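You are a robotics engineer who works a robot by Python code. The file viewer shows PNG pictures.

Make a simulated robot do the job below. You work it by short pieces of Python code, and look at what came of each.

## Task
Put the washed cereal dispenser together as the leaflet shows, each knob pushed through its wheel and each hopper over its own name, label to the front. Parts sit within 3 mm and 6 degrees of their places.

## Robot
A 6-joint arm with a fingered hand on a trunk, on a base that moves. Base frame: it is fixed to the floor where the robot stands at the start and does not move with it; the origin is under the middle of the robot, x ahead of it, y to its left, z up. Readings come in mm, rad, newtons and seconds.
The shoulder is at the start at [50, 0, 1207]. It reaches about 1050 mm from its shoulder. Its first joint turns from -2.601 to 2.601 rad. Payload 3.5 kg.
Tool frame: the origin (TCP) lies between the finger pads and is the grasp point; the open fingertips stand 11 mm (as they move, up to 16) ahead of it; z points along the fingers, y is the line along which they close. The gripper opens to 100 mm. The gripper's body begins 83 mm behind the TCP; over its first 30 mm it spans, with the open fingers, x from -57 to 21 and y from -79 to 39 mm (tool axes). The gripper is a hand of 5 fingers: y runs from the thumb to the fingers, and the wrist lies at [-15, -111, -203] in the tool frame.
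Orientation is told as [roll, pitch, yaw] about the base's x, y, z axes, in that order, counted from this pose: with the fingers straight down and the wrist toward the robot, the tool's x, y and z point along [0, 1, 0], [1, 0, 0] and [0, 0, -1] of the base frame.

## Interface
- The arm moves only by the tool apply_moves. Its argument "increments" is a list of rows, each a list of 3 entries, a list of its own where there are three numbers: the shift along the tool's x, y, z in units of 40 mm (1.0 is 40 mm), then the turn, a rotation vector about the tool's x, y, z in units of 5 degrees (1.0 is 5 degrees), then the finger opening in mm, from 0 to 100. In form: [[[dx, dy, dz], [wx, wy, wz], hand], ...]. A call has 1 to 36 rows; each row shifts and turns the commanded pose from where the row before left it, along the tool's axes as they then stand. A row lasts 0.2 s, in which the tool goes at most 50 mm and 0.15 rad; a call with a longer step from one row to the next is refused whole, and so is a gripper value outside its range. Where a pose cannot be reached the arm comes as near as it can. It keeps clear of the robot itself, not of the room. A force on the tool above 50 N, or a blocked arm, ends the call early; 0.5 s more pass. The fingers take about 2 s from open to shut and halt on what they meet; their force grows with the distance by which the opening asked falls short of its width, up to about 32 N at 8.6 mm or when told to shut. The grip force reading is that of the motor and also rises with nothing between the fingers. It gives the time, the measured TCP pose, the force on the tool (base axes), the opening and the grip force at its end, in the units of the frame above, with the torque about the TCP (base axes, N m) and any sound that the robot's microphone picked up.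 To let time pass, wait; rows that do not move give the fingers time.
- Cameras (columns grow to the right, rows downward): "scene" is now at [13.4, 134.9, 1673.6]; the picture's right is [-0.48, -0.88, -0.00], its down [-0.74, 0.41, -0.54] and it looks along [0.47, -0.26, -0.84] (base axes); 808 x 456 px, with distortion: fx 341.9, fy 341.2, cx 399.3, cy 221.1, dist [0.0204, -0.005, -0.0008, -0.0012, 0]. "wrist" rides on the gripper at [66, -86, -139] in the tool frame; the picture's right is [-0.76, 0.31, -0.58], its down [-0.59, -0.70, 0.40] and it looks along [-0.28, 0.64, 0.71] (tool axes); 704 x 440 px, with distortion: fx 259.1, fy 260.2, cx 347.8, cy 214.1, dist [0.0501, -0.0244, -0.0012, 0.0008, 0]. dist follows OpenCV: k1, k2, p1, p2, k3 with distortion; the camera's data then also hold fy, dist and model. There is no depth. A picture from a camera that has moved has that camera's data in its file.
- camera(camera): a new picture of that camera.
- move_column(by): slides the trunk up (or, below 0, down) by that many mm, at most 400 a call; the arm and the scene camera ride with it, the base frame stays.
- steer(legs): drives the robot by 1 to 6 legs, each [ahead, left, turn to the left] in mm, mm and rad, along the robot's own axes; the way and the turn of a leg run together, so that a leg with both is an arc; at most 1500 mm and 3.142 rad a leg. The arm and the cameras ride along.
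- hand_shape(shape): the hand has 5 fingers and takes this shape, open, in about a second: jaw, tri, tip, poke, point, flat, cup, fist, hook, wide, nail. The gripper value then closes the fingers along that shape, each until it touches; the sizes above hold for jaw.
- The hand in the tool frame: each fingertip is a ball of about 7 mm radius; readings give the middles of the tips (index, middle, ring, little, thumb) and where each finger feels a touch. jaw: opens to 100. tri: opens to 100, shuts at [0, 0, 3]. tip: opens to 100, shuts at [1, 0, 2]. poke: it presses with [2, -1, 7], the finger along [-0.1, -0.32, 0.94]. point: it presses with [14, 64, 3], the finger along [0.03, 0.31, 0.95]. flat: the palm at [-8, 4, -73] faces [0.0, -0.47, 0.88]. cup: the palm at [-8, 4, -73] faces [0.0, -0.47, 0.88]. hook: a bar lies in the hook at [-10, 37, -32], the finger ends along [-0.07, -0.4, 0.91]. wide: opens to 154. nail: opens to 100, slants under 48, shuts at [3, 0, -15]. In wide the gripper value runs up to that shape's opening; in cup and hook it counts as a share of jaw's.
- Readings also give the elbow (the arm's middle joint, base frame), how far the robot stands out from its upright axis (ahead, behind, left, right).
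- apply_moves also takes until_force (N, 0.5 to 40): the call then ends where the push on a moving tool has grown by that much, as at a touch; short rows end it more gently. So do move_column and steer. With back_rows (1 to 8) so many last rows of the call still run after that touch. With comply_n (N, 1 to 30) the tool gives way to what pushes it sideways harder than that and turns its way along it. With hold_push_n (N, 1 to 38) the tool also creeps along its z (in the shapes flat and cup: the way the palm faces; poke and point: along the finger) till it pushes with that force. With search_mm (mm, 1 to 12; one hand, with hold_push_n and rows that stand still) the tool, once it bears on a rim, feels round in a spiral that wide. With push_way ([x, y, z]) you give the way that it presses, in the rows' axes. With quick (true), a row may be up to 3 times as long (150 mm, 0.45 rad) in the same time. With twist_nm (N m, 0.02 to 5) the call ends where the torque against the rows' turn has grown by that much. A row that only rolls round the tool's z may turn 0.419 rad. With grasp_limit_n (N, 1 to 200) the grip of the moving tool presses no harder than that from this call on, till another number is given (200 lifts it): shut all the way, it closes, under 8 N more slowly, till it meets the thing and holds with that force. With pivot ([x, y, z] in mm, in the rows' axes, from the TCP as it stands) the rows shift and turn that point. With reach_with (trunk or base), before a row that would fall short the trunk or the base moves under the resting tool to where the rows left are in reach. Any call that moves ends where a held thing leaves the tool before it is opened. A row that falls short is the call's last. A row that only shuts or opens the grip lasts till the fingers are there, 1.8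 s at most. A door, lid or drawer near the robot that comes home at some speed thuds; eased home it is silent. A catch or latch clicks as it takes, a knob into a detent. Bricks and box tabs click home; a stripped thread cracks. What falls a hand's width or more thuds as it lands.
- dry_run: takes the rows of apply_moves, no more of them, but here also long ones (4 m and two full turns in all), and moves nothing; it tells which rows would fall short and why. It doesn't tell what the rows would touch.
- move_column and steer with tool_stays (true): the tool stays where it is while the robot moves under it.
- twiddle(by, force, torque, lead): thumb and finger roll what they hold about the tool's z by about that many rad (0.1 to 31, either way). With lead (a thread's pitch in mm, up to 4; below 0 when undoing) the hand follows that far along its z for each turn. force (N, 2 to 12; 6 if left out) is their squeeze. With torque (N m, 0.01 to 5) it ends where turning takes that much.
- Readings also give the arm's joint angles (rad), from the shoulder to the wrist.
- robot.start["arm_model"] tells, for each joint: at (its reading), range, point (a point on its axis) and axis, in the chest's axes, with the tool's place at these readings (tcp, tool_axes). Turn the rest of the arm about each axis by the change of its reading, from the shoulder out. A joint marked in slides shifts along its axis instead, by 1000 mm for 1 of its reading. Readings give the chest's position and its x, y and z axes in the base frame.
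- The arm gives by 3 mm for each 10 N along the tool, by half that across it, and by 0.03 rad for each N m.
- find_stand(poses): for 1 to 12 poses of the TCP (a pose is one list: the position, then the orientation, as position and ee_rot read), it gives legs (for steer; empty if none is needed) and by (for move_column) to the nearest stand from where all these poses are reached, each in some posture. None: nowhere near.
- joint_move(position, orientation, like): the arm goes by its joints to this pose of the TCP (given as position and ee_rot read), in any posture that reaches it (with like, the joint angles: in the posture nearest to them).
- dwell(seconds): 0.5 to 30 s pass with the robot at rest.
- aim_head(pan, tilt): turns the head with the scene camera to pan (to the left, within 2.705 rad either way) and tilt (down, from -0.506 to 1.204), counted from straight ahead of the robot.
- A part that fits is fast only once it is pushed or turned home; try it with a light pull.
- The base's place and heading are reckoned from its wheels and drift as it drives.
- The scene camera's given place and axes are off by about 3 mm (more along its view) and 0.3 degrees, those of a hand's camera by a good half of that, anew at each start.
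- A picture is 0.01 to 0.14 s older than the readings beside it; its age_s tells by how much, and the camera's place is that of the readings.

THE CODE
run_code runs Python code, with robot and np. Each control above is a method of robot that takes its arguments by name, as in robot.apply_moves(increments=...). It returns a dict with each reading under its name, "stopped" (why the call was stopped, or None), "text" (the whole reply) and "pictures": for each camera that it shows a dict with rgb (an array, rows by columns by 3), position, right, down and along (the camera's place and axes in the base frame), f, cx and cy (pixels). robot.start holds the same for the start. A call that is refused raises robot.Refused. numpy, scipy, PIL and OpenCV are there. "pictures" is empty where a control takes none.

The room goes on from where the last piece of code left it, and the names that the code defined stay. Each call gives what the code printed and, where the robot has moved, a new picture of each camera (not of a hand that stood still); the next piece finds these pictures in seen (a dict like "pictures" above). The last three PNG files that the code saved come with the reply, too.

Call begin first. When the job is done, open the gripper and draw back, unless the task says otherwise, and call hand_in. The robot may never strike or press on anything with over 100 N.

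Request:
begin()

```text
The code runs in /workdir/runs/start0.
time: 0.0
position: [306.7, -675.7, 1079.0]
ee_rot: [-0.001, -0.002, 0.0]
wrist_force: [0.3, -1.3, 1.0]
wrist_torque: [0.01, 0.0, 0.0]
opening: 100.2
gripper_force: 0.1
shape: jaw
fingertips: [[5.5, 55.0, -0.3], [-10.5, 57.6, 4.4], [-27.9, 56.0, -0.2], [-42.6, 52.9, -20.9], [-0.2, -57.7, 2.8]]
joint angles: [1.36, 1.677, 0.0, 0.229, 0.63, -1.529, -1.339]
elbow: [180.1, -593.0, 1270.8]
trunk travel left (down, up): [-702.0, 8.0]
robot x, y, heading: [0.6, 1.6, -0.002]
stands out: [378.0, 310.0, 310.0, 738.0]
chest position: [-2.4, -0.1, 1207.4]
chest axes: [[1.0, 0.0, 0.0015], [0.0, 1.0, 0.0009], [-0.0015, -0.0009, 1.0]]
head pan, tilt: [-0.506, 1.002]
at 0 s; pictures: scene, wrist
```

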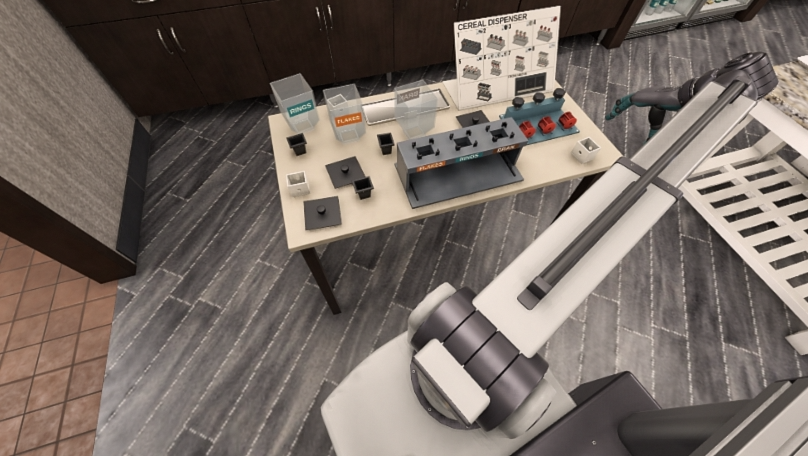

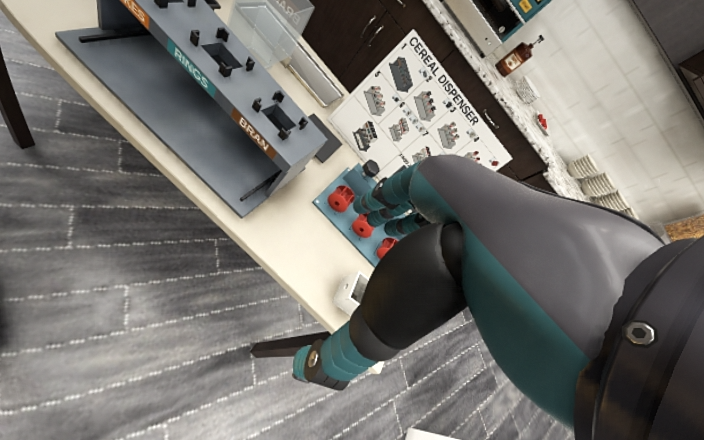

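```python
import pprint, os
from PIL import Image
s=robot.start
for k,v in s.items():
    if k!='pictures': print(k, ':', v)
for k,p in s['pictures'].items():
    print(k,{a:b for a,b in p.items() if a!='rgb'})
def crop(p,box,scale,name):
    im=Image.fromarray(p['rgb']).crop(box)
    im=im.resize((int(im.width*scale),int(im.height*scale)),Image.LANCZOS); im.save(name)
crop(s['pictures']['scene'],(250,0,650,260),3.5,'a.png')
crop(s['pictures']['scene'],(440,0,580,115),8,'b.png')
```

```text
stopped : None
text : time: 0.0
position: [306.7, -675.7, 1079.0]
ee_rot: [-0.001, -0.002, 0.0]
wrist_force: [0.3, -1.3, 1.0]
wrist_torque: [0.01, 0.0, 0.0]
opening: 100.2
gripper_force: 0.1
shape: jaw
fingertips: [[5.5, 55.0, -0.3], [-10.5, 57.6, 4.4], [-27.9, 56.0, -0.2], [-42.6, 52.9, -20.9], [-0.2, -57.7, 2.8]]
joint angles: [1.36, 1.677, 0.0, 0.229, 0.63, -1.529, -1.339]
elbow: [180.1, -593.0, 1270.8]
trunk travel left (down, up): [-702.0, 8.0]
robot x, y, heading: [0.6, 1.6, -0.002]
stands out: [378.0, 310.0, 310.0, 738.0]
chest position: [-2.4, -0.1, 1207.4]
chest axes: [[1.0, 0.0, 0.0015], [0.0, 1.0, 0.0009], [-0.0015, -0.0009, 1.0]]
head pan, tilt: [-0.506, 1.002]
time : 0.0
position : [306.7, -675.7, 1079.0]
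ee_rot : [-0.001, -0.002, 0.0]
wrist_force : [0.3, -1.3, 1.0]
wrist_torque : [0.01, 0.0, 0.0]
opening : 100.2
gripper_force : 0.1
shape : jaw
fingertips : [[5.5, 55.0, -0.3], [-10.5, 57.6, 4.4], [-27.9, 56.0, -0.2], [-42.6, 52.9, -20.9], [-0.2, -57.7, 2.8]]
joint angles : [1.36, 1.677, 0.0, 0.229, 0.63, -1.529, -1.339]
elbow : [180.1, -593.0, 1270.8]
trunk travel left (down, up) : [-702.0, 8.0]
robot x, y, heading : [0.6, 1.6, -0.002]
stands out : [378.0, 310.0, 310.0, 738.0]
chest position : [-2.4, -0.1, 1207.4]
chest axes : [[1.0, 0.0, 0.0015], [0.0, 1.0, 0.0009], [-0.0015, -0.0009, 1.0]]
head pan, tilt : [-0.506, 1.002]
arm_model : {'at': [1.35961, 1.67639, 0.0, 0.22916, 0.62919, -1.52961, -1.33849], 'range': [[-2.56563, 2.56563], [0.66323, 2.40855], [0.0, 0.0], [0.0, 0.33161], [-2.86234, 2.86234], [-2.00713, 2.00713], [-3.00197, 3.00197]], 'point': [[51.6, 0.9, -129.8], [51.8, 1.0, 0.2], [126.9, -349.0, 38.4], [178.8, -591.2, 64.8], [178.8, -591.2, 64.8], [199.7, -688.4, 75.4], [238.7, -688.5, 23.4]], 'axis': [[-0.0015, -0.0009, -1.0], [-0.9778, -0.2096, 0.0016], [0.0, 0.0, 0.0], [0.2086, -0.9722, 0.106], [0.2086, -0.9722, 0.106], [-0.7784, -0.2306, -0.5839], [0.6002, -0.0008, -0.7998]], 'slides': [False, False, False, True, False, False, False], 'tcp': [310.5, -673.6, -127.8], 'tool_axes': [[0.0001, 1.0, -0.0009], [1.0, -0.0001, -0.002], [-0.002, -0.0009, -1.0]]}
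scene {'position': array([  13.4,  134.9, 1673.6]), 'right': array([-0.4842, -0.875 , -0.0015]), 'down': array([-0.7361,  0.4082, -0.54  ]), 'along': array([ 0.473 , -0.2604, -0.8417]), 'f': 341.9, 'cx': 399.3, 'cy': 221.1, 'fy': 341.2, 'dist': array([ 0.0204, -0.005 , -0.0008, -0.0012,  0.    ]), 'model': 'radial', 'age_s': 0.101}
wrist {'position': array([ 221.6, -609. , 1216.7]), 'right': array([ 0.3042, -0.7586,  0.5763]), 'down': array([-0.7041, -0.5865, -0.4004]), 'along': array([ 0.6418, -0.2839, -0.7124]), 'f': 259.1, 'cx': 347.8, 'cy': 214.1, 'fy': 260.2, 'dist': array([ 0.0501, -0.0244, -0.0012,  0.0008,  0.    ]), 'model': 'radial', 'age_s': 0.091}
at 0 s; pictures: a.png, b.png
```

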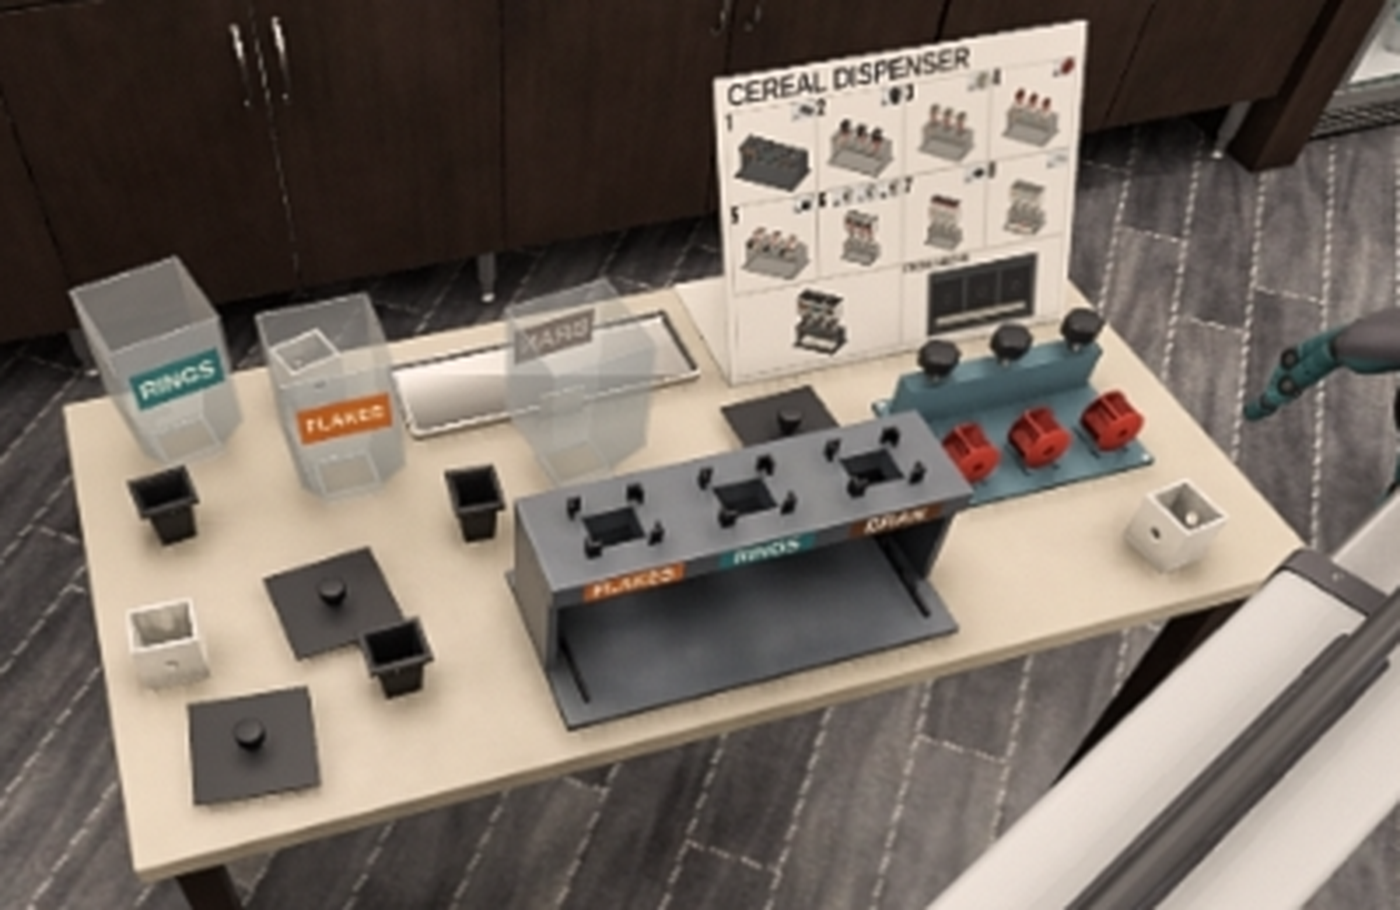

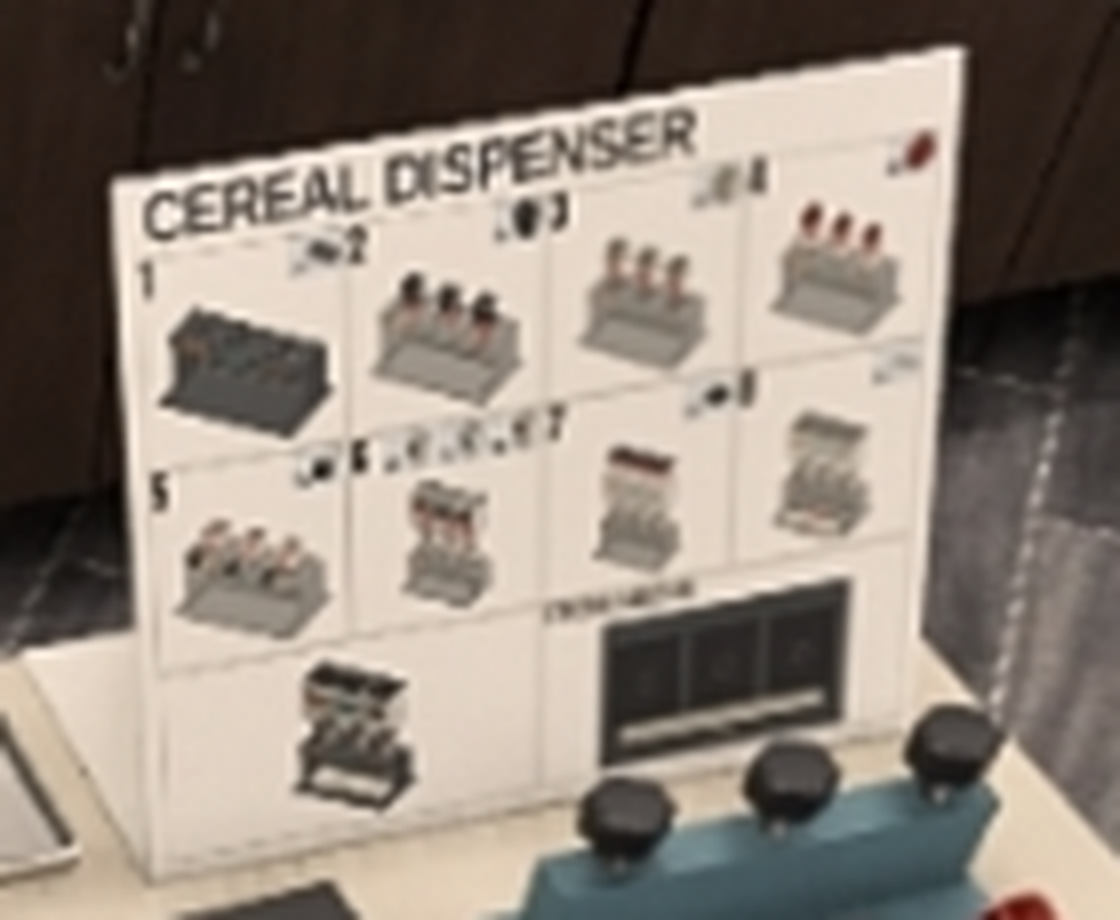

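```python
import cv2, time
from scipy.spatial.transform import Rotation as Rot
from scipy.optimize import least_squares
from PIL import ImageDraw
np.set_printoptions(precision=2,suppress=True,linewidth=160)
R0=np.array([[0,1,0],[1,0,0],[0,0,-1.]]).T
def e2R(e): return Rot.from_euler('xyz',e).as_matrix()@R0
def R2e(R): return Rot.from_matrix(R@R0.T).as_euler('xyz')
def Kd(p): return np.array([[p['f'],0,p['cx']],[0,p['fy'],p['cy']],[0,0,1.]]),np.array(p['dist'],float)
def camR(p):
    M=np.array([p['right'],p['down'],p['along']],float).T
    u,_,vt=np.linalg.svd(M); return u@vt
def ray(p,uv):
    K,d=Kd(p); x=cv2.undistortPoints(np.array(uv,float).reshape(-1,1,2),K,d).reshape(2)
    v=camR(p)@np.array([x[0],x[1],1]); return np.array(p['position'],float),v/np.linalg.norm(v)
def onz(p,uv,z):
    o,v=ray(p,uv); return o+v*(z-o[2])/v[2]
def proj(p,X):
    K,d=Kd(p); X=np.array(X,float).reshape(-1,3); Xc=(X-p['position'])@camR(p)
    return cv2.projectPoints(Xc,np.zeros(3),np.zeros(3),K,d)[0].reshape(-1,2)
def tri(obs):
    A=np.zeros((3,3));b=np.zeros(3);rs=[]
    for p,uv in obs:
        o,v=ray(p,uv);M=np.eye(3)-np.outer(v,v);A+=M;b+=M@o;rs.append((o,M))
    X=np.linalg.solve(A,b); return X,[round(float(np.linalg.norm(M@(X-o))),1) for o,M in rs]
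S0=s['pictures']['scene'];W0=s['pictures']['wrist']
a=lambda x,y:(250+x/3.5-.36,y/3.5-.36)
print(tri([(S0,a(957,630)),(W0,(241,217))]))
print(tri([(S0,a(568,727)),(W0,(55,33))]))
print(tri([(S0,a(716,77)),(W0,(413,29))]))
print(tri([(S0,a(1086,20)),(W0,(512,160))]))
crop(W0,(0,0,440,330),3,'a.png')
```

```text
(array([ 466.42, -599.46,  761.62]), [1.4, 1.4])
(array([ 549.24, -207.06,  766.  ]), [0.7, 0.7])
(array([1028.08, -650.87, 1021.32]), [0.1, 0.1])
(array([  942.05, -1077.91,  1013.24]), [2.5, 2.5])
at 0 s; pictures: a.png
```

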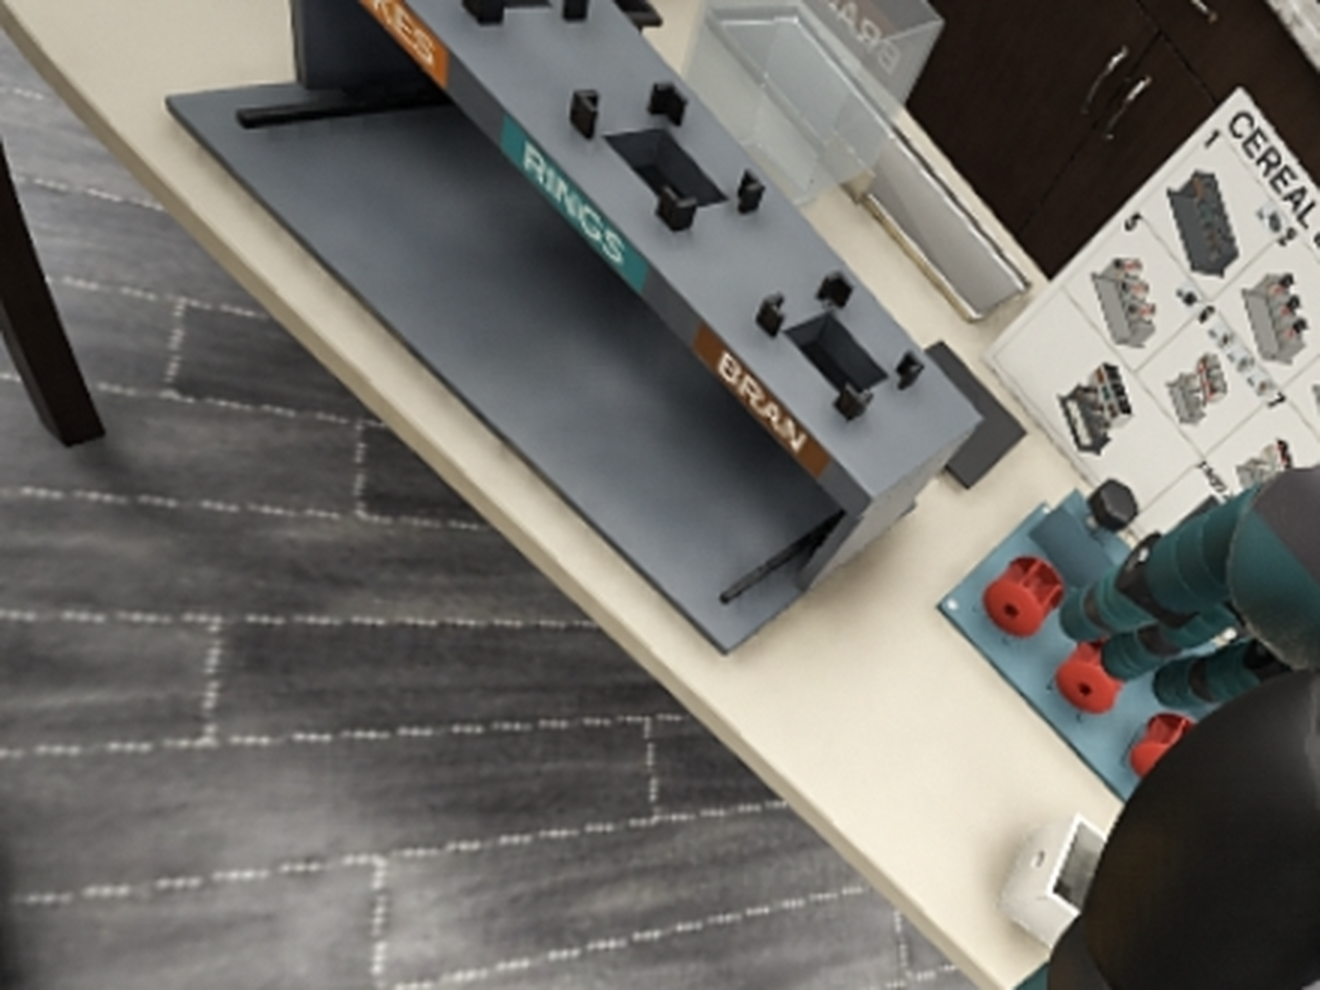

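```python
for n,uv,z in [('tblFL',(135,872),758),('tblBL',(66,407),758),('tblFR',(1335,555),758),('tblBR',(1068,280),758),('leafL',(730,385),758),('leafR',(1062,330),758),
 ('ringsH',(187,440),758),('flakesH',(345,475),758),('branH',(575,460),758),('housing1',(172,670),758),('housing3',(1172,550),758),('chute1',(175,535),758),('chute2',(478,530),758),('chute3',(400,685),758),
 ('lid1',(255,745),760),('lid2',(335,603),760),('lid3',(785,425),760),('wheel1',(970,455),790),('wheel3',(1112,420),790),('trayL',(405,402),765),('trayR',(682,345),765)]:
    print(n,onz(S0,a(*uv),z))
def model_fk(q):
    m=s['arm_model']; T=np.eye(4)
    for i in range(7):
        ax=np.array(m['axis'][i]);pt=np.array(m['point'][i]);d=q[i]-m['at'][i]
        Ti=np.eye(4)
        if m['slides'][i]: Ti[:3,3]=ax*d*1000
        elif np.linalg.norm(ax)>0:
            R=Rot.from_rotvec(ax/np.linalg.norm(ax)*d).as_matrix();Ti[:3,:3]=R;Ti[:3,3]=pt-R@pt
        T=T@Ti
    return T[:3,:3]@np.array(m['tcp'])+T[:3,3],T[:3,:3]@np.array(m['tool_axes']).T
print(model_fk(s['joint angles']))
```

```text
tblFL [603.38 192.89 758.  ]
tblBL [1208.99   63.26  758.  ]
tblFR [  359.59 -1002.29   758.  ]
tblBR [  835.91 -1081.97   758.  ]
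leafL [ 878.66 -612.59  758.  ]
leafR [  767.26 -1009.78   758.  ]
ringsH [1093.16  -36.58  758.  ]
flakesH [ 959.46 -166.37  758.  ]
branH [ 859.13 -395.59  758.  ]
housing1 [797.06  89.08 758.  ]
housing3 [ 445.39 -863.88  758.  ]
chute1 [963.83  24.88 758.  ]
chute2 [ 818.04 -254.19  758.  ]
chute3 [674.9  -94.56 758.  ]
lid1 [675.7   52.73 760.  ]
lid2 [797.11 -81.97 760.  ]
lid3 [ 791.54 -626.69  760.  ]
wheel1 [ 632.98 -744.32  790.  ]
wheel3 [ 600.43 -912.07  790.  ]
trayL [1025.63 -271.25  765.  ]
trayR [ 957.42 -597.43  765.  ]
(array([ 310.41, -673.73, -127.29]), array([[ 0.,  1., -0.],
       [ 1., -0., -0.],
       [-0., -0., -1.]]))
at 0 s; pictures: none, as the robot has not moved
```

```python
ims=[]
for pan,tilt in [(-1.5,0.9),(-2.6,0.9),(2.6,0.9),(1.3,0.9)]:
    r=robot.aim_head(pan=pan,tilt=tilt)
    p=robot.camera(camera='scene')['pictures']['scene']; ims.append(p)
Image.fromarray(np.vstack([np.hstack([ims[0]['rgb'],ims[1]['rgb']]),np.hstack([ims[2]['rgb'],ims[3]['rgb']])])).save('a.png')
around=ims
r=robot.aim_head(pan=-0.6,tilt=0.8)
print(r['text'])
```

```text
time: 12.0
position: [306.8, -675.6, 1078.7]
ee_rot: [0.001, -0.002, 0.0]
wrist_force: [-0.7, 1.0, -0.8]
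wrist_torque: [0.01, -0.02, -0.02]
opening: 100.2
gripper_force: 0.0
shape: jaw
fingertips: [[5.5, 55.0, -0.3], [-10.5, 57.6, 4.4], [-27.9, 56.0, -0.2], [-42.6, 52.9, -20.9], [-0.2, -57.7, 2.8]]
joint angles: [1.36, 1.676, 0.0, 0.229, 0.63, -1.529, -1.339]
elbow: [180.1, -593.0, 1270.8]
trunk travel left (down, up): [-702.0, 8.0]
robot x, y, heading: [0.6, 1.6, -0.002]
stands out: [378.0, 310.0, 310.0, 738.0]
chest position: [-2.4, -0.2, 1207.4]
chest axes: [[1.0, 0.0, 0.0015], [0.0, 1.0, 0.0009], [-0.0015, -0.0009, 1.0]]
head pan, tilt: [-0.6, 0.799]
at 12 s; pictures: scene, wrist, a.png
```

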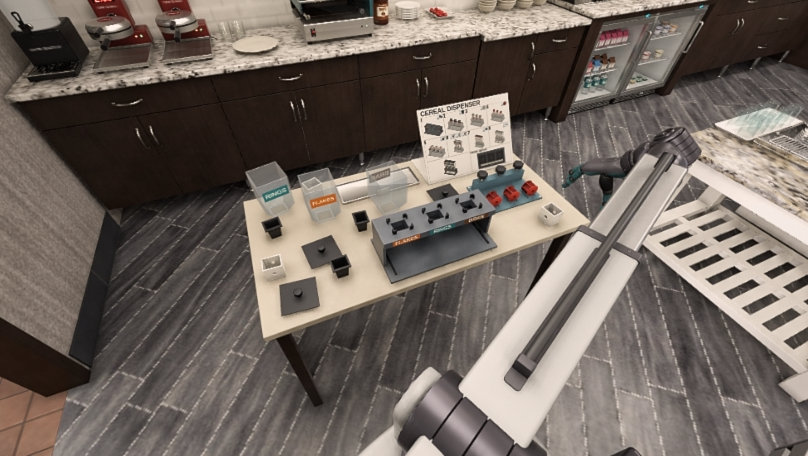

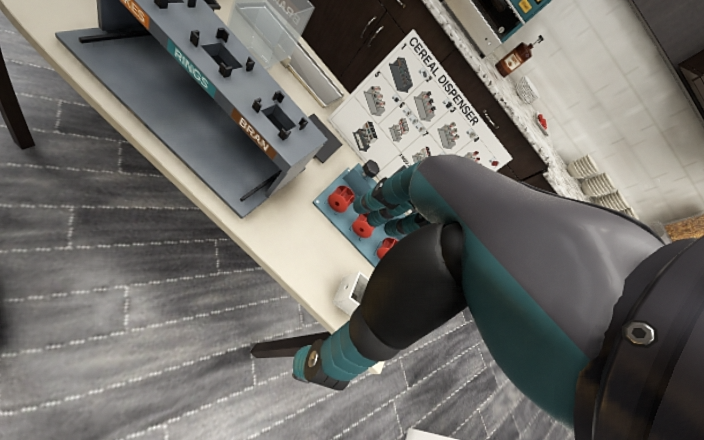

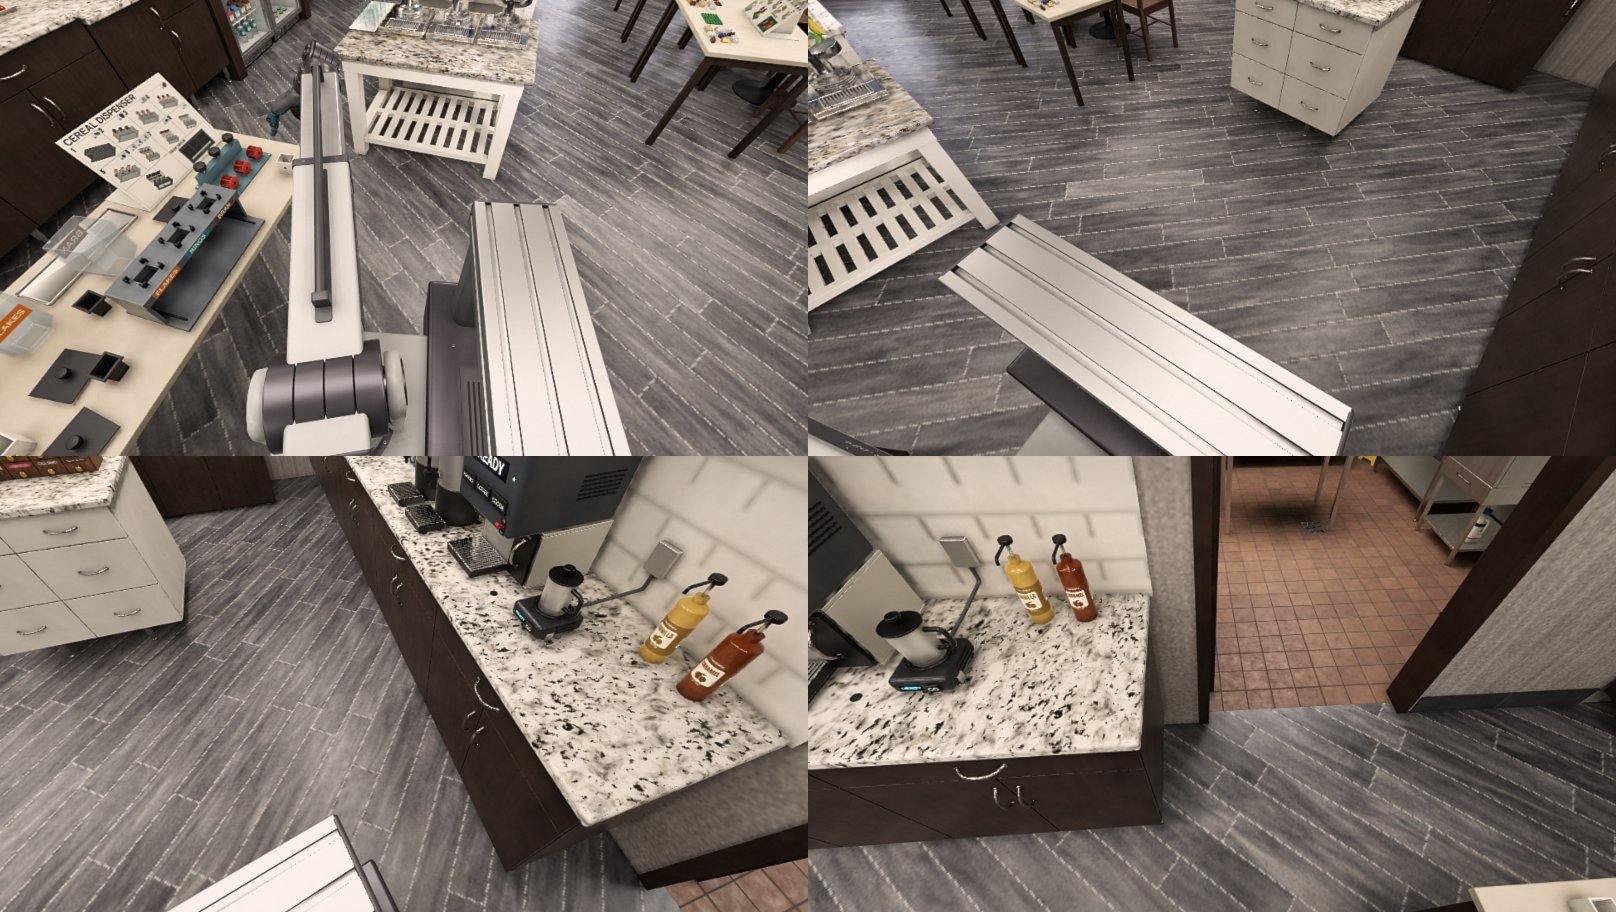

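```python
print('counter corner',onz(around[3],(332,294),900),onz(around[3],(352,366),0),onz(around[3],(0,312),900))
print('island',onz(around[0],(487,177),0),onz(around[0],(355,153),0),onz(around[0],(535,83),900),onz(around[0],(335,52),900))
print('table leg',onz(seen['scene'],(318,403),0))
M=s['arm_model']
AX=[np.array(x,float) for x in M['axis']];PT=[np.array(x,float) for x in M['point']]
LO=np.array([x[0] for x in M['range']]);HI=np.array([x[1] for x in M['range']])
def fk_all(q):
    T=np.eye(4);Ts=[]
    for i in range(7):
        ax=AX[i];pt=PT[i];d=q[i]-M['at'][i];Ti=np.eye(4)
        if M['slides'][i]: Ti[:3,3]=ax*d*1000
        elif np.linalg.norm(ax)>0:
            R=Rot.from_rotvec(ax/np.linalg.norm(ax)*d).as_matrix();Ti[:3,:3]=R;Ti[:3,3]=pt-R@pt
        T=T@Ti;Ts.append(T)
    return Ts
Rt0=np.array(M['tool_axes']).T
for i in (4,5,6): print(i,Rt0.T@(PT[i]-np.array(M['tcp'])),Rt0.T@AX[i])
st=robot.dwell(seconds=0.5)
print(robot.dry_run(increments=[[[0,0,-2],[0,0,0],100],[[10,5,0],[0,0,0],100]])['text'])
```

```text
counter corner [-84.08 660.93 900.  ] [-113.38  751.84    0.  ] [-842.52  825.02  900.  ]
island [ -527.2  -1670.23     0.  ] [  429.85 -1858.18     0.  ] [ -519.24 -1312.13   900.  ] [  380.24 -1526.53   900.  ]
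table leg [635.77 148.32   0.  ]
4 [  82.21 -132.09 -192.41] [-0.97  0.21 -0.11]
5 [ -14.99 -111.2  -202.97] [-0.23 -0.78  0.59]
6 [ -15.04  -72.1  -151.04] [-0.   0.6  0.8]
would fall short: row 1, 2 (row 1: the arm would meet the robot's body; short by 62.0 mm and 0.0 rad; the last pose is in reach with the trunk moved by -50.0 mm; with reach_with the robot looks for a place from which the rows are in reach)
fingertips at the last pose, as now bent (base frame): [[563.0, -269.0, 1159.0], [565.0, -286.0, 1155.0], [565.0, -303.0, 1159.0], [561.0, -318.0, 1180.0], [450.0, -275.0, 1156.0]]
at 13 s; pictures: scene, wrist
```

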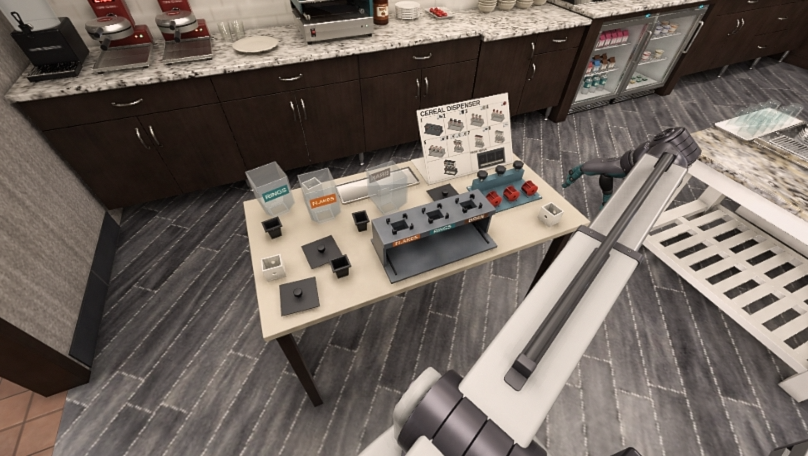

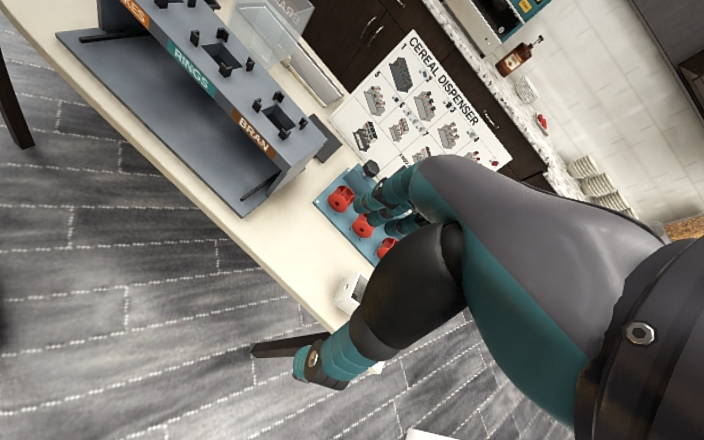

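```python
ST={'r':st,'hand':100}
def upd(r): ST['r']=r; return r
def pose():
    r=ST['r']; return np.array(r['position'],float),e2R(r['ee_rot'])
def mkrows(wps,hand,step=40,rstep=0.12,start=None):
    p,R=pose() if start is None else start; rows=[]
    for w in wps:
        p1=np.array(w[0],float);R1=w[1] if w[1] is not None else R
        h=w[2] if len(w)>2 else hand
        rv=Rot.from_matrix(R.T@R1).as_rotvec()
        n=max(1,int(np.ceil(max(np.linalg.norm(p1-p)/step,np.linalg.norm(rv)/rstep))))
        dp=(p1-p)/n;dR=Rot.from_rotvec(rv/n).as_matrix()
        for i in range(n):
            rows.append([(R.T@dp/40).tolist(),(rv/n/np.radians(5)).tolist(),float(h)]);R=R@dR
        p=p1;R=R1
    return rows
def brief(r,extra=''):
    print('pos',np.array(r['position']),'rpy',np.degrees(r['ee_rot']),'F',r['wrist_force'],'open',r['opening'],'gf',r['gripper_force'],'q',r['joint angles'],'STOP:' if r['stopped'] else '',r['stopped'] or '',extra)
    for l in r['text'].split('\n'):
        if any(w in l for w in ('sound','touch','short','mean','heard')): print('   ',l)
def dry(wps,start=None):
    rows=mkrows(wps,ST['hand'],step=80,rstep=0.25,start=start)
    if len(rows)>36: rows=mkrows(wps,ST['hand'],step=200,rstep=0.5,start=start)
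    return robot.dry_run(increments=rows)['text'].split('\n')[0]
def go(p,R=None,hand=None,step=40,rstep=0.12,check=True,quiet=False,via=(),**kw):
    if hand is None: hand=ST['hand']
    wps=list(via)+[(p,R)]
    if check:
        t=dry(wps)
        if 'would fall short' in t: raise RuntimeError(t)
    rows=mkrows(wps,hand,step,rstep); ST['hand']=hand
    for i in range(0,len(rows),36):
        r=upd(robot.apply_moves(increments=rows[i:i+36],**kw))
        if r['stopped']: break
    if not quiet or r['stopped']: brief(r)
    return r
TH=np.radians(-11.9)
print(dry([((650,-150,1079),e2R([0,0,0]))]))
r=go((650,-150,1079),e2R([0,0,0]))
print(r['text']); print(r['pictures'].keys())
```

```text
every row is in reach
pos [ 654.1 -148.6 1082.6] rpy [-0.06 -0.11  0.  ] F [-0.1, -1.3, -0.5] open 100.2 gf 0.1 q [0.321, 1.719, 0.0, 0.045, 0.215, -1.107, -0.356]   
time: 16.8
position: [654.1, -148.6, 1082.6]
ee_rot: [-0.001, -0.002, 0.0]
wrist_force: [-0.1, -1.3, -0.5]
wrist_torque: [0.01, 0.01, -0.02]
opening: 100.2
gripper_force: 0.1
shape: jaw
fingertips: [[5.5, 55.0, -0.3], [-10.5, 57.6, 4.4], [-27.9, 56.0, -0.2], [-42.6, 52.9, -20.9], [-0.2, -57.7, 2.8]]
joint angles: [0.321, 1.719, 0.0, 0.045, 0.215, -1.107, -0.356]
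elbow: [449.3, -133.5, 1269.9]
joints allow a turn about the tool's z of: [2.094, -0.873]
trunk travel left (down, up): [-702.0, 8.0]
robot x, y, heading: [0.6, 1.6, -0.002]
stands out: [725.0, 310.0, 310.0, 310.0]
chest position: [-0.5, -0.3, 1206.6]
chest axes: [[1.0, 0.0001, 0.0007], [-0.0001, 1.0, -0.0003], [-0.0007, 0.0003, 1.0]]
head pan, tilt: [-0.6, 0.799]
dict_keys([])
at 17 s; pictures: scene, wrist
```

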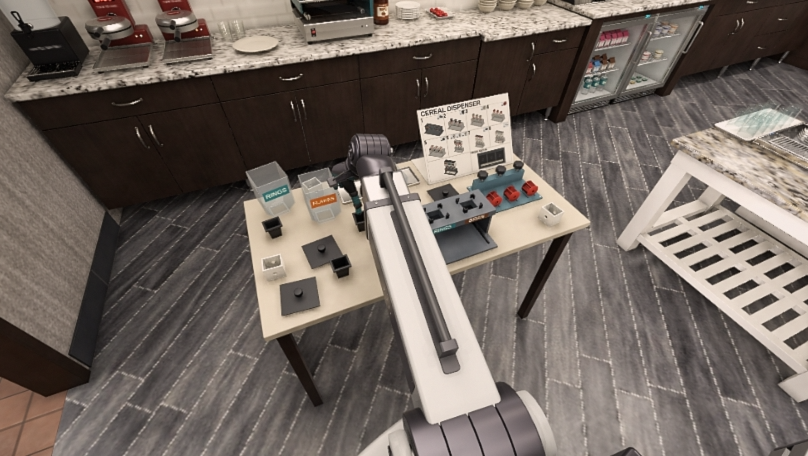

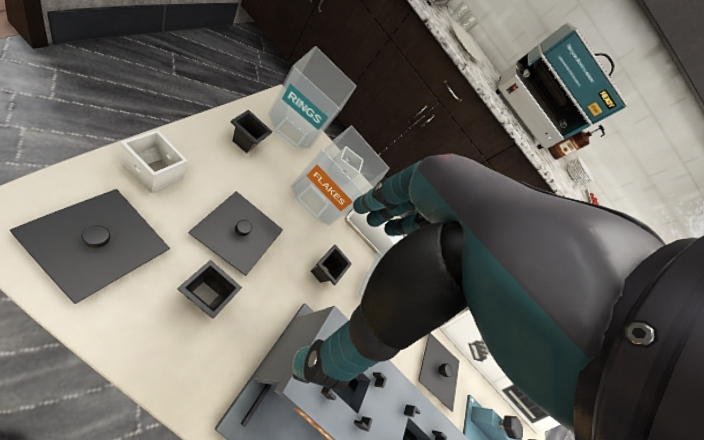

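```python
PICS={'S0':S0,'W0':W0,'S1':seen['scene'],'W1':seen['wrist']}
def Rz(t): return Rot.from_euler('z',t).as_matrix()
def T2B(u,v,z=0): return Rz(TH)@np.array([u,v,z],float)
def B2T(p): return Rz(-TH)@np.array(p,float)
def base_to(u,v,dth=0,**kw):
    x,y,h=ST['r']['robot x, y, heading']
    t=T2B(u,v); dh=TH+dth-h
    if abs(dh)>0.02:
        r=upd(robot.steer(legs=[[0,0,float(dh)]],**kw)); x,y,h=r['robot x, y, heading']
    d=Rz(-h)@np.array([t[0]-x,t[1]-y,0])
    r=upd(robot.steer(legs=[[float(d[0]),float(d[1]),0]],**kw))
    x,y,h=r['robot x, y, heading']
    print('base',B2T([x,y,0]),np.degrees(h-TH),r['stopped']); return r
r=base_to(150,-480)
brief(r)
r=upd(robot.aim_head(pan=-0.1,tilt=0.85))
```

```text
base [ 155.73 -486.34    0.  ] 0.09706942030504301 None
pos [ 661.9 -785.7 1083. ] rpy [  0.    -0.23 -11.69] F [0.2, 0.5, -0.1] open 100.2 gf 0.0 q [0.321, 1.719, 0.0, 0.045, 0.215, -1.107, -0.356]
at 22 s; pictures: scene, wrist
```

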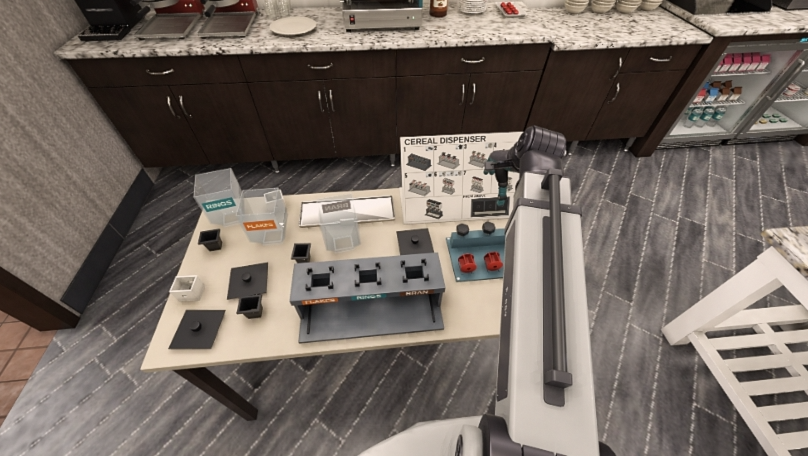

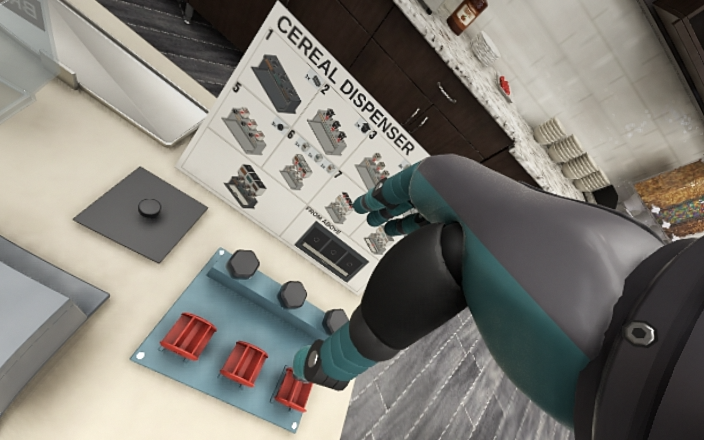

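```python
def cam(name='wrist'):
    return robot.camera(camera=name)['pictures'][name]
def toT(p):
    q=dict(p)
    for k in ('position','right','down','along'): q[k]=B2T(p[k])
    return q
PICS['S2']=seen['scene'];PICS['W2']=seen['wrist']
S2=toT(seen['scene']);W2=toT(seen['wrist'])
TL,e=tri([(S2,(401,137)),(W2,(279,1))]);print(TL,e)
BL,e=tri([(S2,(404,223)),(W2,(178,165))]);print(BL,e)
print(onz(W2,(360,294),757),onz(W2,(178,165),757))
print(B2T([942,-1078,1013]),B2T([1028,-651,1021]))
def rectify(p,O,ex,ey,w,h,sc,interp=cv2.INTER_CUBIC):
    xs,ys=np.meshgrid(np.arange(int(w*sc))/sc,np.arange(int(h*sc))/sc)
    X=np.array(O,float)+xs[...,None]*np.array(ex,float)+ys[...,None]*np.array(ey,float)
    Xc=(X-p['position'])@camR(p);z=np.maximum(Xc[...,2],1e-3);x=Xc[...,0]/z;y=Xc[...,1]/z
    k1,k2,p1,p2,k3=p['dist'];r2=np.minimum(x*x+y*y,3.0);f=1+k1*r2+k2*r2*r2
    xd=x*f+2*p1*x*y+p2*(r2+2*x*x);yd=y*f+p1*(r2+2*y*y)+2*p2*x*y
    return cv2.remap(p['rgb'],(p['f']*xd+p['cx']).astype('f4'),(p['fy']*yd+p['cy']).astype('f4'),interp)
LO_=TL;Ley=(BL-TL)/np.linalg.norm(BL-TL);Lex=np.array([0,-1.,0]);Lex=Lex-Ley*(Lex@Ley);Lex/=np.linalg.norm(Lex);Ln=np.cross(Ley,Lex);print(Ln,np.linalg.norm(BL-TL))
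Image.fromarray(rectify(W2,TL-10*Lex-10*Ley,Lex,Ley,450,320,3)).save('a.png')
# camera in tool frame
p,R=pose();w=seen['wrist'];CP=R.T@(w['position']-p);CR=R.T@camR(w);print(CP,CR)
```

```text
[1138.43 -421.34 1019.57] [1.2, 1.2]
[ 989.98 -418.54  752.98] [0.8, 0.8]
[ 979.13 -851.91  757.  ] [ 986.89 -420.35  757.  ]
[1144.04 -860.59 1013.  ] [1140.15 -425.03 1021.  ]
[-0.87  0.    0.49] 305.14366160158477
[  66.08  -85.58 -139.44] [[-0.76 -0.59 -0.28]
 [ 0.31 -0.7   0.64]
 [-0.58  0.4   0.72]]
at 22 s; pictures: a.png
```

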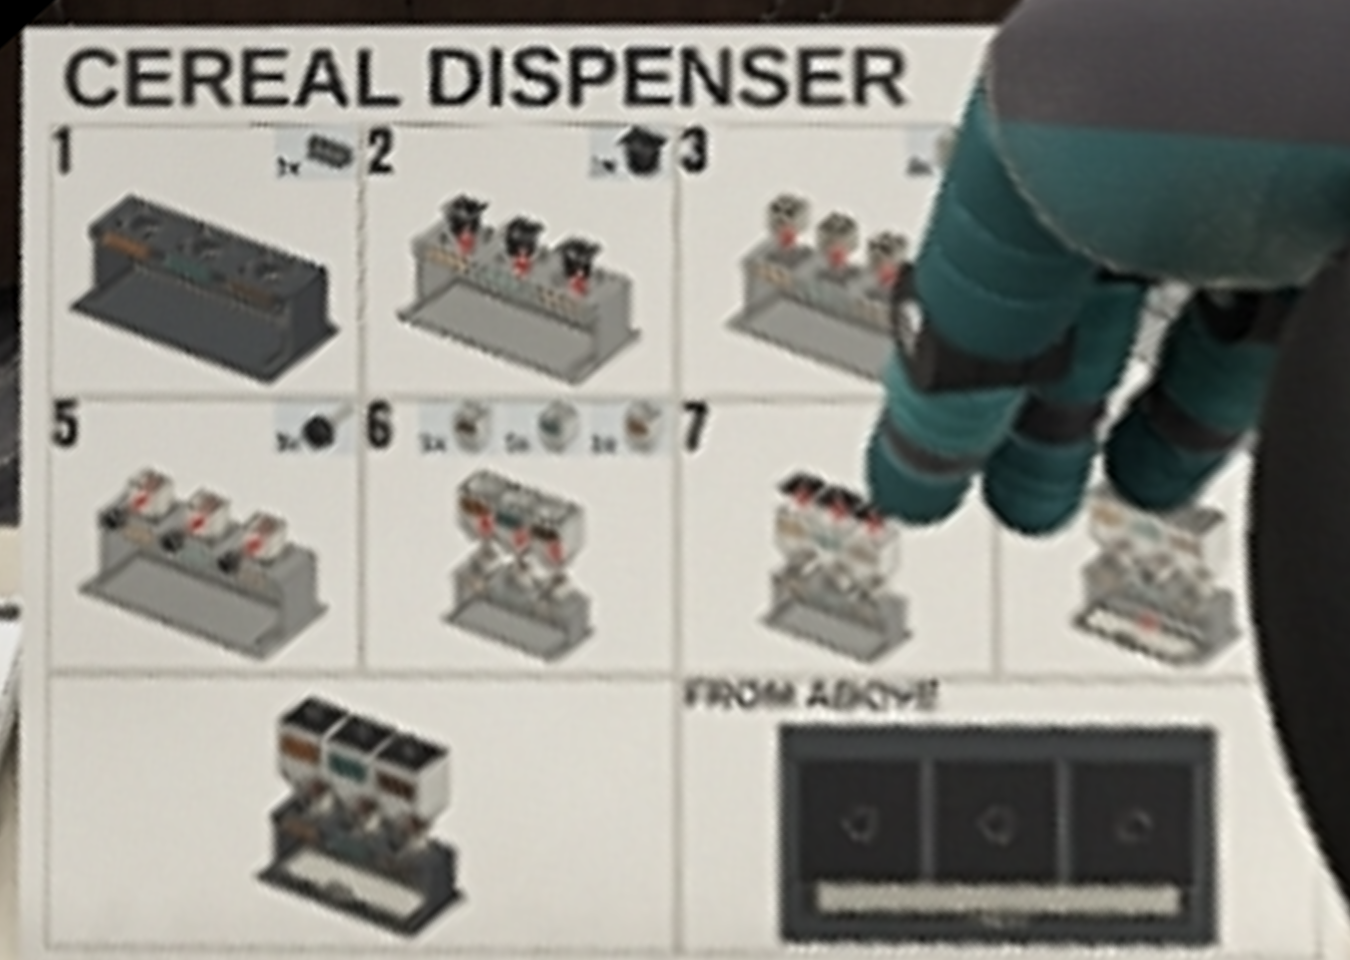

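```python
def poseT():
    p,R=pose(); return B2T(p),Rz(-TH)@R
def eT(r=0,p=0,y=0): return e2R(np.radians([r,p,y]))
def chestT():
    r=ST['r']; return B2T(r['chest position']),Rz(-TH)@np.array(r['chest axes']).T
def fkT(q,chest=None):
    cp,cR=chestT() if chest is None else chest
    Ts=fk_all(q);T=Ts[-1]
    return cp+cR@(T[:3,:3]@np.array(M['tcp'])+T[:3,3]),cR@T[:3,:3]@Rt0
WR=np.array([-15,-111.2,-203.])
def ik(p,R,q0=None,chest=None):
    q0=np.array(ST['r']['joint angles'] if q0 is None else q0,float);idx=[0,1,3,4,5,6]
    def f(x):
        q=q0.copy();q[idx]=x;pp,RR=fkT(q,chest)
        return np.r_[(pp-p)/200,Rot.from_matrix(RR.T@R).as_rotvec()]
    x=q0[idx].copy()
    for it in range(30):
        r=f(x)
        if np.linalg.norm(r)<1e-4:break
        J=np.array([(f(x+1e-5*e)-r)/1e-5 for e in np.eye(6)]).T
        dx=-np.linalg.solve(J.T@J+1e-5*np.eye(6),J.T@r);m=np.abs(dx).max()
        x=x+dx*min(1,0.4/m)
    q=q0.copy();q[idx]=x;return q
def qok(q): 
    m=np.array([.05,.03,0,.004,.05,.05,.05]);return bool(np.all(q>=LO+m-1e-9)&np.all(q<=HI-m+1e-9))
def goT(p,R=None,via=(),quiet=False,**kw):
    v=[(T2B(*w[0]),None if w[1] is None else Rz(TH)@w[1]) for w in via]
    r=go(T2B(*p),None if R is None else Rz(TH)@R,via=v,quiet=True,**kw)
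    if not quiet: briefT(r)
    return r
def briefT(r=None):
    r=r or ST['r'];p,R=poseT()
    print('T',np.round(p,1),'rpy',np.round(np.degrees(R2e(R)),1),'F',B2T(r['wrist_force']).round(1),'Tq',B2T(r['wrist_torque']).round(2),'op',r['opening'],'gf',r['gripper_force'],'q',np.round(r['joint angles'],2),('STOP: '+r['stopped']) if r['stopped'] else '')
    for l in r['text'].split('\n'):
        if any(w in l for w in ('sound','touch','short','mean','heard','search')): print('   ',l)
HS=[((6,56,0),9),((-11,57,4),9),((-28,58,0),9),((-43,54,-21),9),((0,-58,3),10),((0,-55,-30),14),((0,-40,-65),22),((6,55,-35),12),((-11,55,-35),12),((-28,55,-35),12),((-45,45,-50),12),((0,25,-75),24),((-35,25,-75),24),((0,-15,-105),32),((-30,-15,-105),32),((-15,-50,-130),45),((-15,-72,-151),50),((-15,-111,-203),65),((66,-86,-139),28)]
def hand_pts(p,R): return np.array([p+R@np.array(c) for c,_ in HS]),np.array([r for _,r in HS])
def lookpose(X,C,uv,Rnom):
    K,d=Kd(W0);x=cv2.undistortPoints(np.array(uv,float).reshape(-1,1,2),K,d).reshape(2)
    vt=CR@np.array([x[0],x[1],1]);vt/=np.linalg.norm(vt)
    vw=np.array(X,float)-C;vw/=np.linalg.norm(vw)
    a_=Rnom@vt;ax=np.cross(a_,vw);ang=np.arctan2(np.linalg.norm(ax),a_@vw)
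    R=Rot.from_rotvec(ax/np.linalg.norm(ax)*ang).as_matrix()@Rnom
    return np.array(C)-R@CP,R
LP=lambda x,y:TL+Lex*x+Ley*y
for xy in [(110,125),(320,125),(320,260),(110,260)]:
    X=LP(*xy);p,R=lookpose(X,X+Ln*200,(130,190),eT())
    c,rr=hand_pts(p,R);q=ik(p,R)
    print(p,np.degrees(R2e(R)),'clear',((c-TL)@Ln-rr).min(),(c[:,2]-rr).min(),q,qok(q))
```

```text
[1026.9 -644.7  956.6] [ -4.04 -39.17 -16.01] clear 36.72332602414869 907.6502754232099 [ 0.17  1.32  0.    0.16 -1.64 -0.17  1.63] True
[1025.97 -854.69  954.92] [ -4.04 -39.17 -16.01] clear 36.7233260241486 905.9684925251744 [ 0.47  1.34  0.    0.23  1.52 -0.13 -1.6 ] True
[ 960.29 -853.46  836.98] [ -4.04 -39.17 -16.01] clear 36.72332602414851 788.0269189680682 [ 0.52  1.15  0.    0.21  2.37 -0.25 -2.48] True
[ 961.23 -643.46  838.66] [ -4.04 -39.17 -16.01] clear 36.72332602414861 789.7087018661038 [ 0.18  1.11  0.    0.14  0.61  0.27 -0.61] True
at 22 s; pictures: none, as the robot has not moved
```

```python
def pxres(p,R,X,ex,ey):
    pic={'position':p+R@CP,'right':R@CR[:,0],'down':R@CR[:,1],'along':R@CR[:,2],'f':W0['f'],'fy':W0['fy'],'cx':W0['cx'],'cy':W0['cy'],'dist':W0['dist']}
    u=proj(pic,[X,X+ex,X+ey]);return np.linalg.svd(np.array([u[1]-u[0],u[2]-u[0]]))[1]
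plans=[]
for xy in [(110,125),(320,125),(320,255),(110,255)]:
    X=LP(*xy);best=None
    for uv in [(130,150),(150,110),(200,100),(120,220)]:
      for el in (0,15,30):
        n=Rot.from_rotvec(np.radians(el)*np.array([0,1,0])).apply(Ln)
        for yaw in (-50,-25,0,25):
          for D in (180,200,220):
            p,R=lookpose(X,X+n*D,uv,eT(0,0,yaw))
            c,rr=hand_pts(p,R)
            if ((c-TL)@Ln-rr).min()<30 or (c[:,2]-rr).min()<(885): continue
            q=ik(p,R)
            if not qok(q) or q[5]>-0.45 or abs(q[4])>1.7: continue
            sc=np.prod(pxres(p,R,X,Lex,Ley))
            if best is None or sc>best[0]: best=(sc,p,R,q,uv,el,yaw,D)
    print(xy,best and (best[0],best[1],np.degrees(R2e(best[2])),best[3:]));plans.append(best)
```

```text
(110, 125) (np.float64(4.349136462333968), array([ 986.98, -627.56,  916.82]), array([  0.78,   4.91, -47.45]), (array([ 0.12,  1.46,  0.  ,  0.23, -0.4 , -1.05,  0.84]), (130, 150), 30, -50, 180))
(320, 125) (np.float64(4.349136462333967), array([ 986.04, -837.55,  915.14]), array([  0.78,   4.91, -47.45]), (array([ 0.4 ,  1.47,  0.  ,  0.29, -0.26, -0.96,  0.53]), (130, 150), 30, -50, 180))
(320, 255) None
(110, 255) None
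at 22 s; pictures: none, as the robot has not moved
```

```python
print(tri([(S2,(462,228)),(W2,(243,263))]),tri([(S2,(488,226)),(W2,(292,294))]))
Ls=[]
for b in plans[:2]:
    goT(b[1],b[2],via=[(b[1]+np.array([-60,0,70]),b[2])] if not Ls else ())
    Ls.append(toT(cam()))
Image.fromarray(rectify(Ls[0],LP(0,25),Lex,Ley,220,200,6)).save('a.png')
Image.fromarray(rectify(Ls[1],LP(210,25),Lex,Ley,220,200,6)).save('b.png')
```

```text
(array([ 868.3 , -594.81,  847.26]), [4.0, 4.0]) (array([ 862.31, -676.18,  857.35]), [3.7, 3.7])
T [ 986.  -626.2  912.7] rpy [  0.6   5.  -47. ] F [-0.4  0.   0.7] Tq [-0.05 -0.02  0.  ] op 100.2 gf 0.1 q [ 0.12  1.46  0.    0.24 -0.4  -1.04  0.84] 
T [ 983.7 -839.8  916.8] rpy [  0.7   5.  -47.7] F [ 0.7 -0.4  0.6] Tq [ 0.02 -0.02  0.02] op 100.2 gf 0.0 q [ 0.4   1.47  0.    0.29 -0.26 -0.96  0.53]
at 27 s; pictures: scene, wrist, a.png, b.png
```

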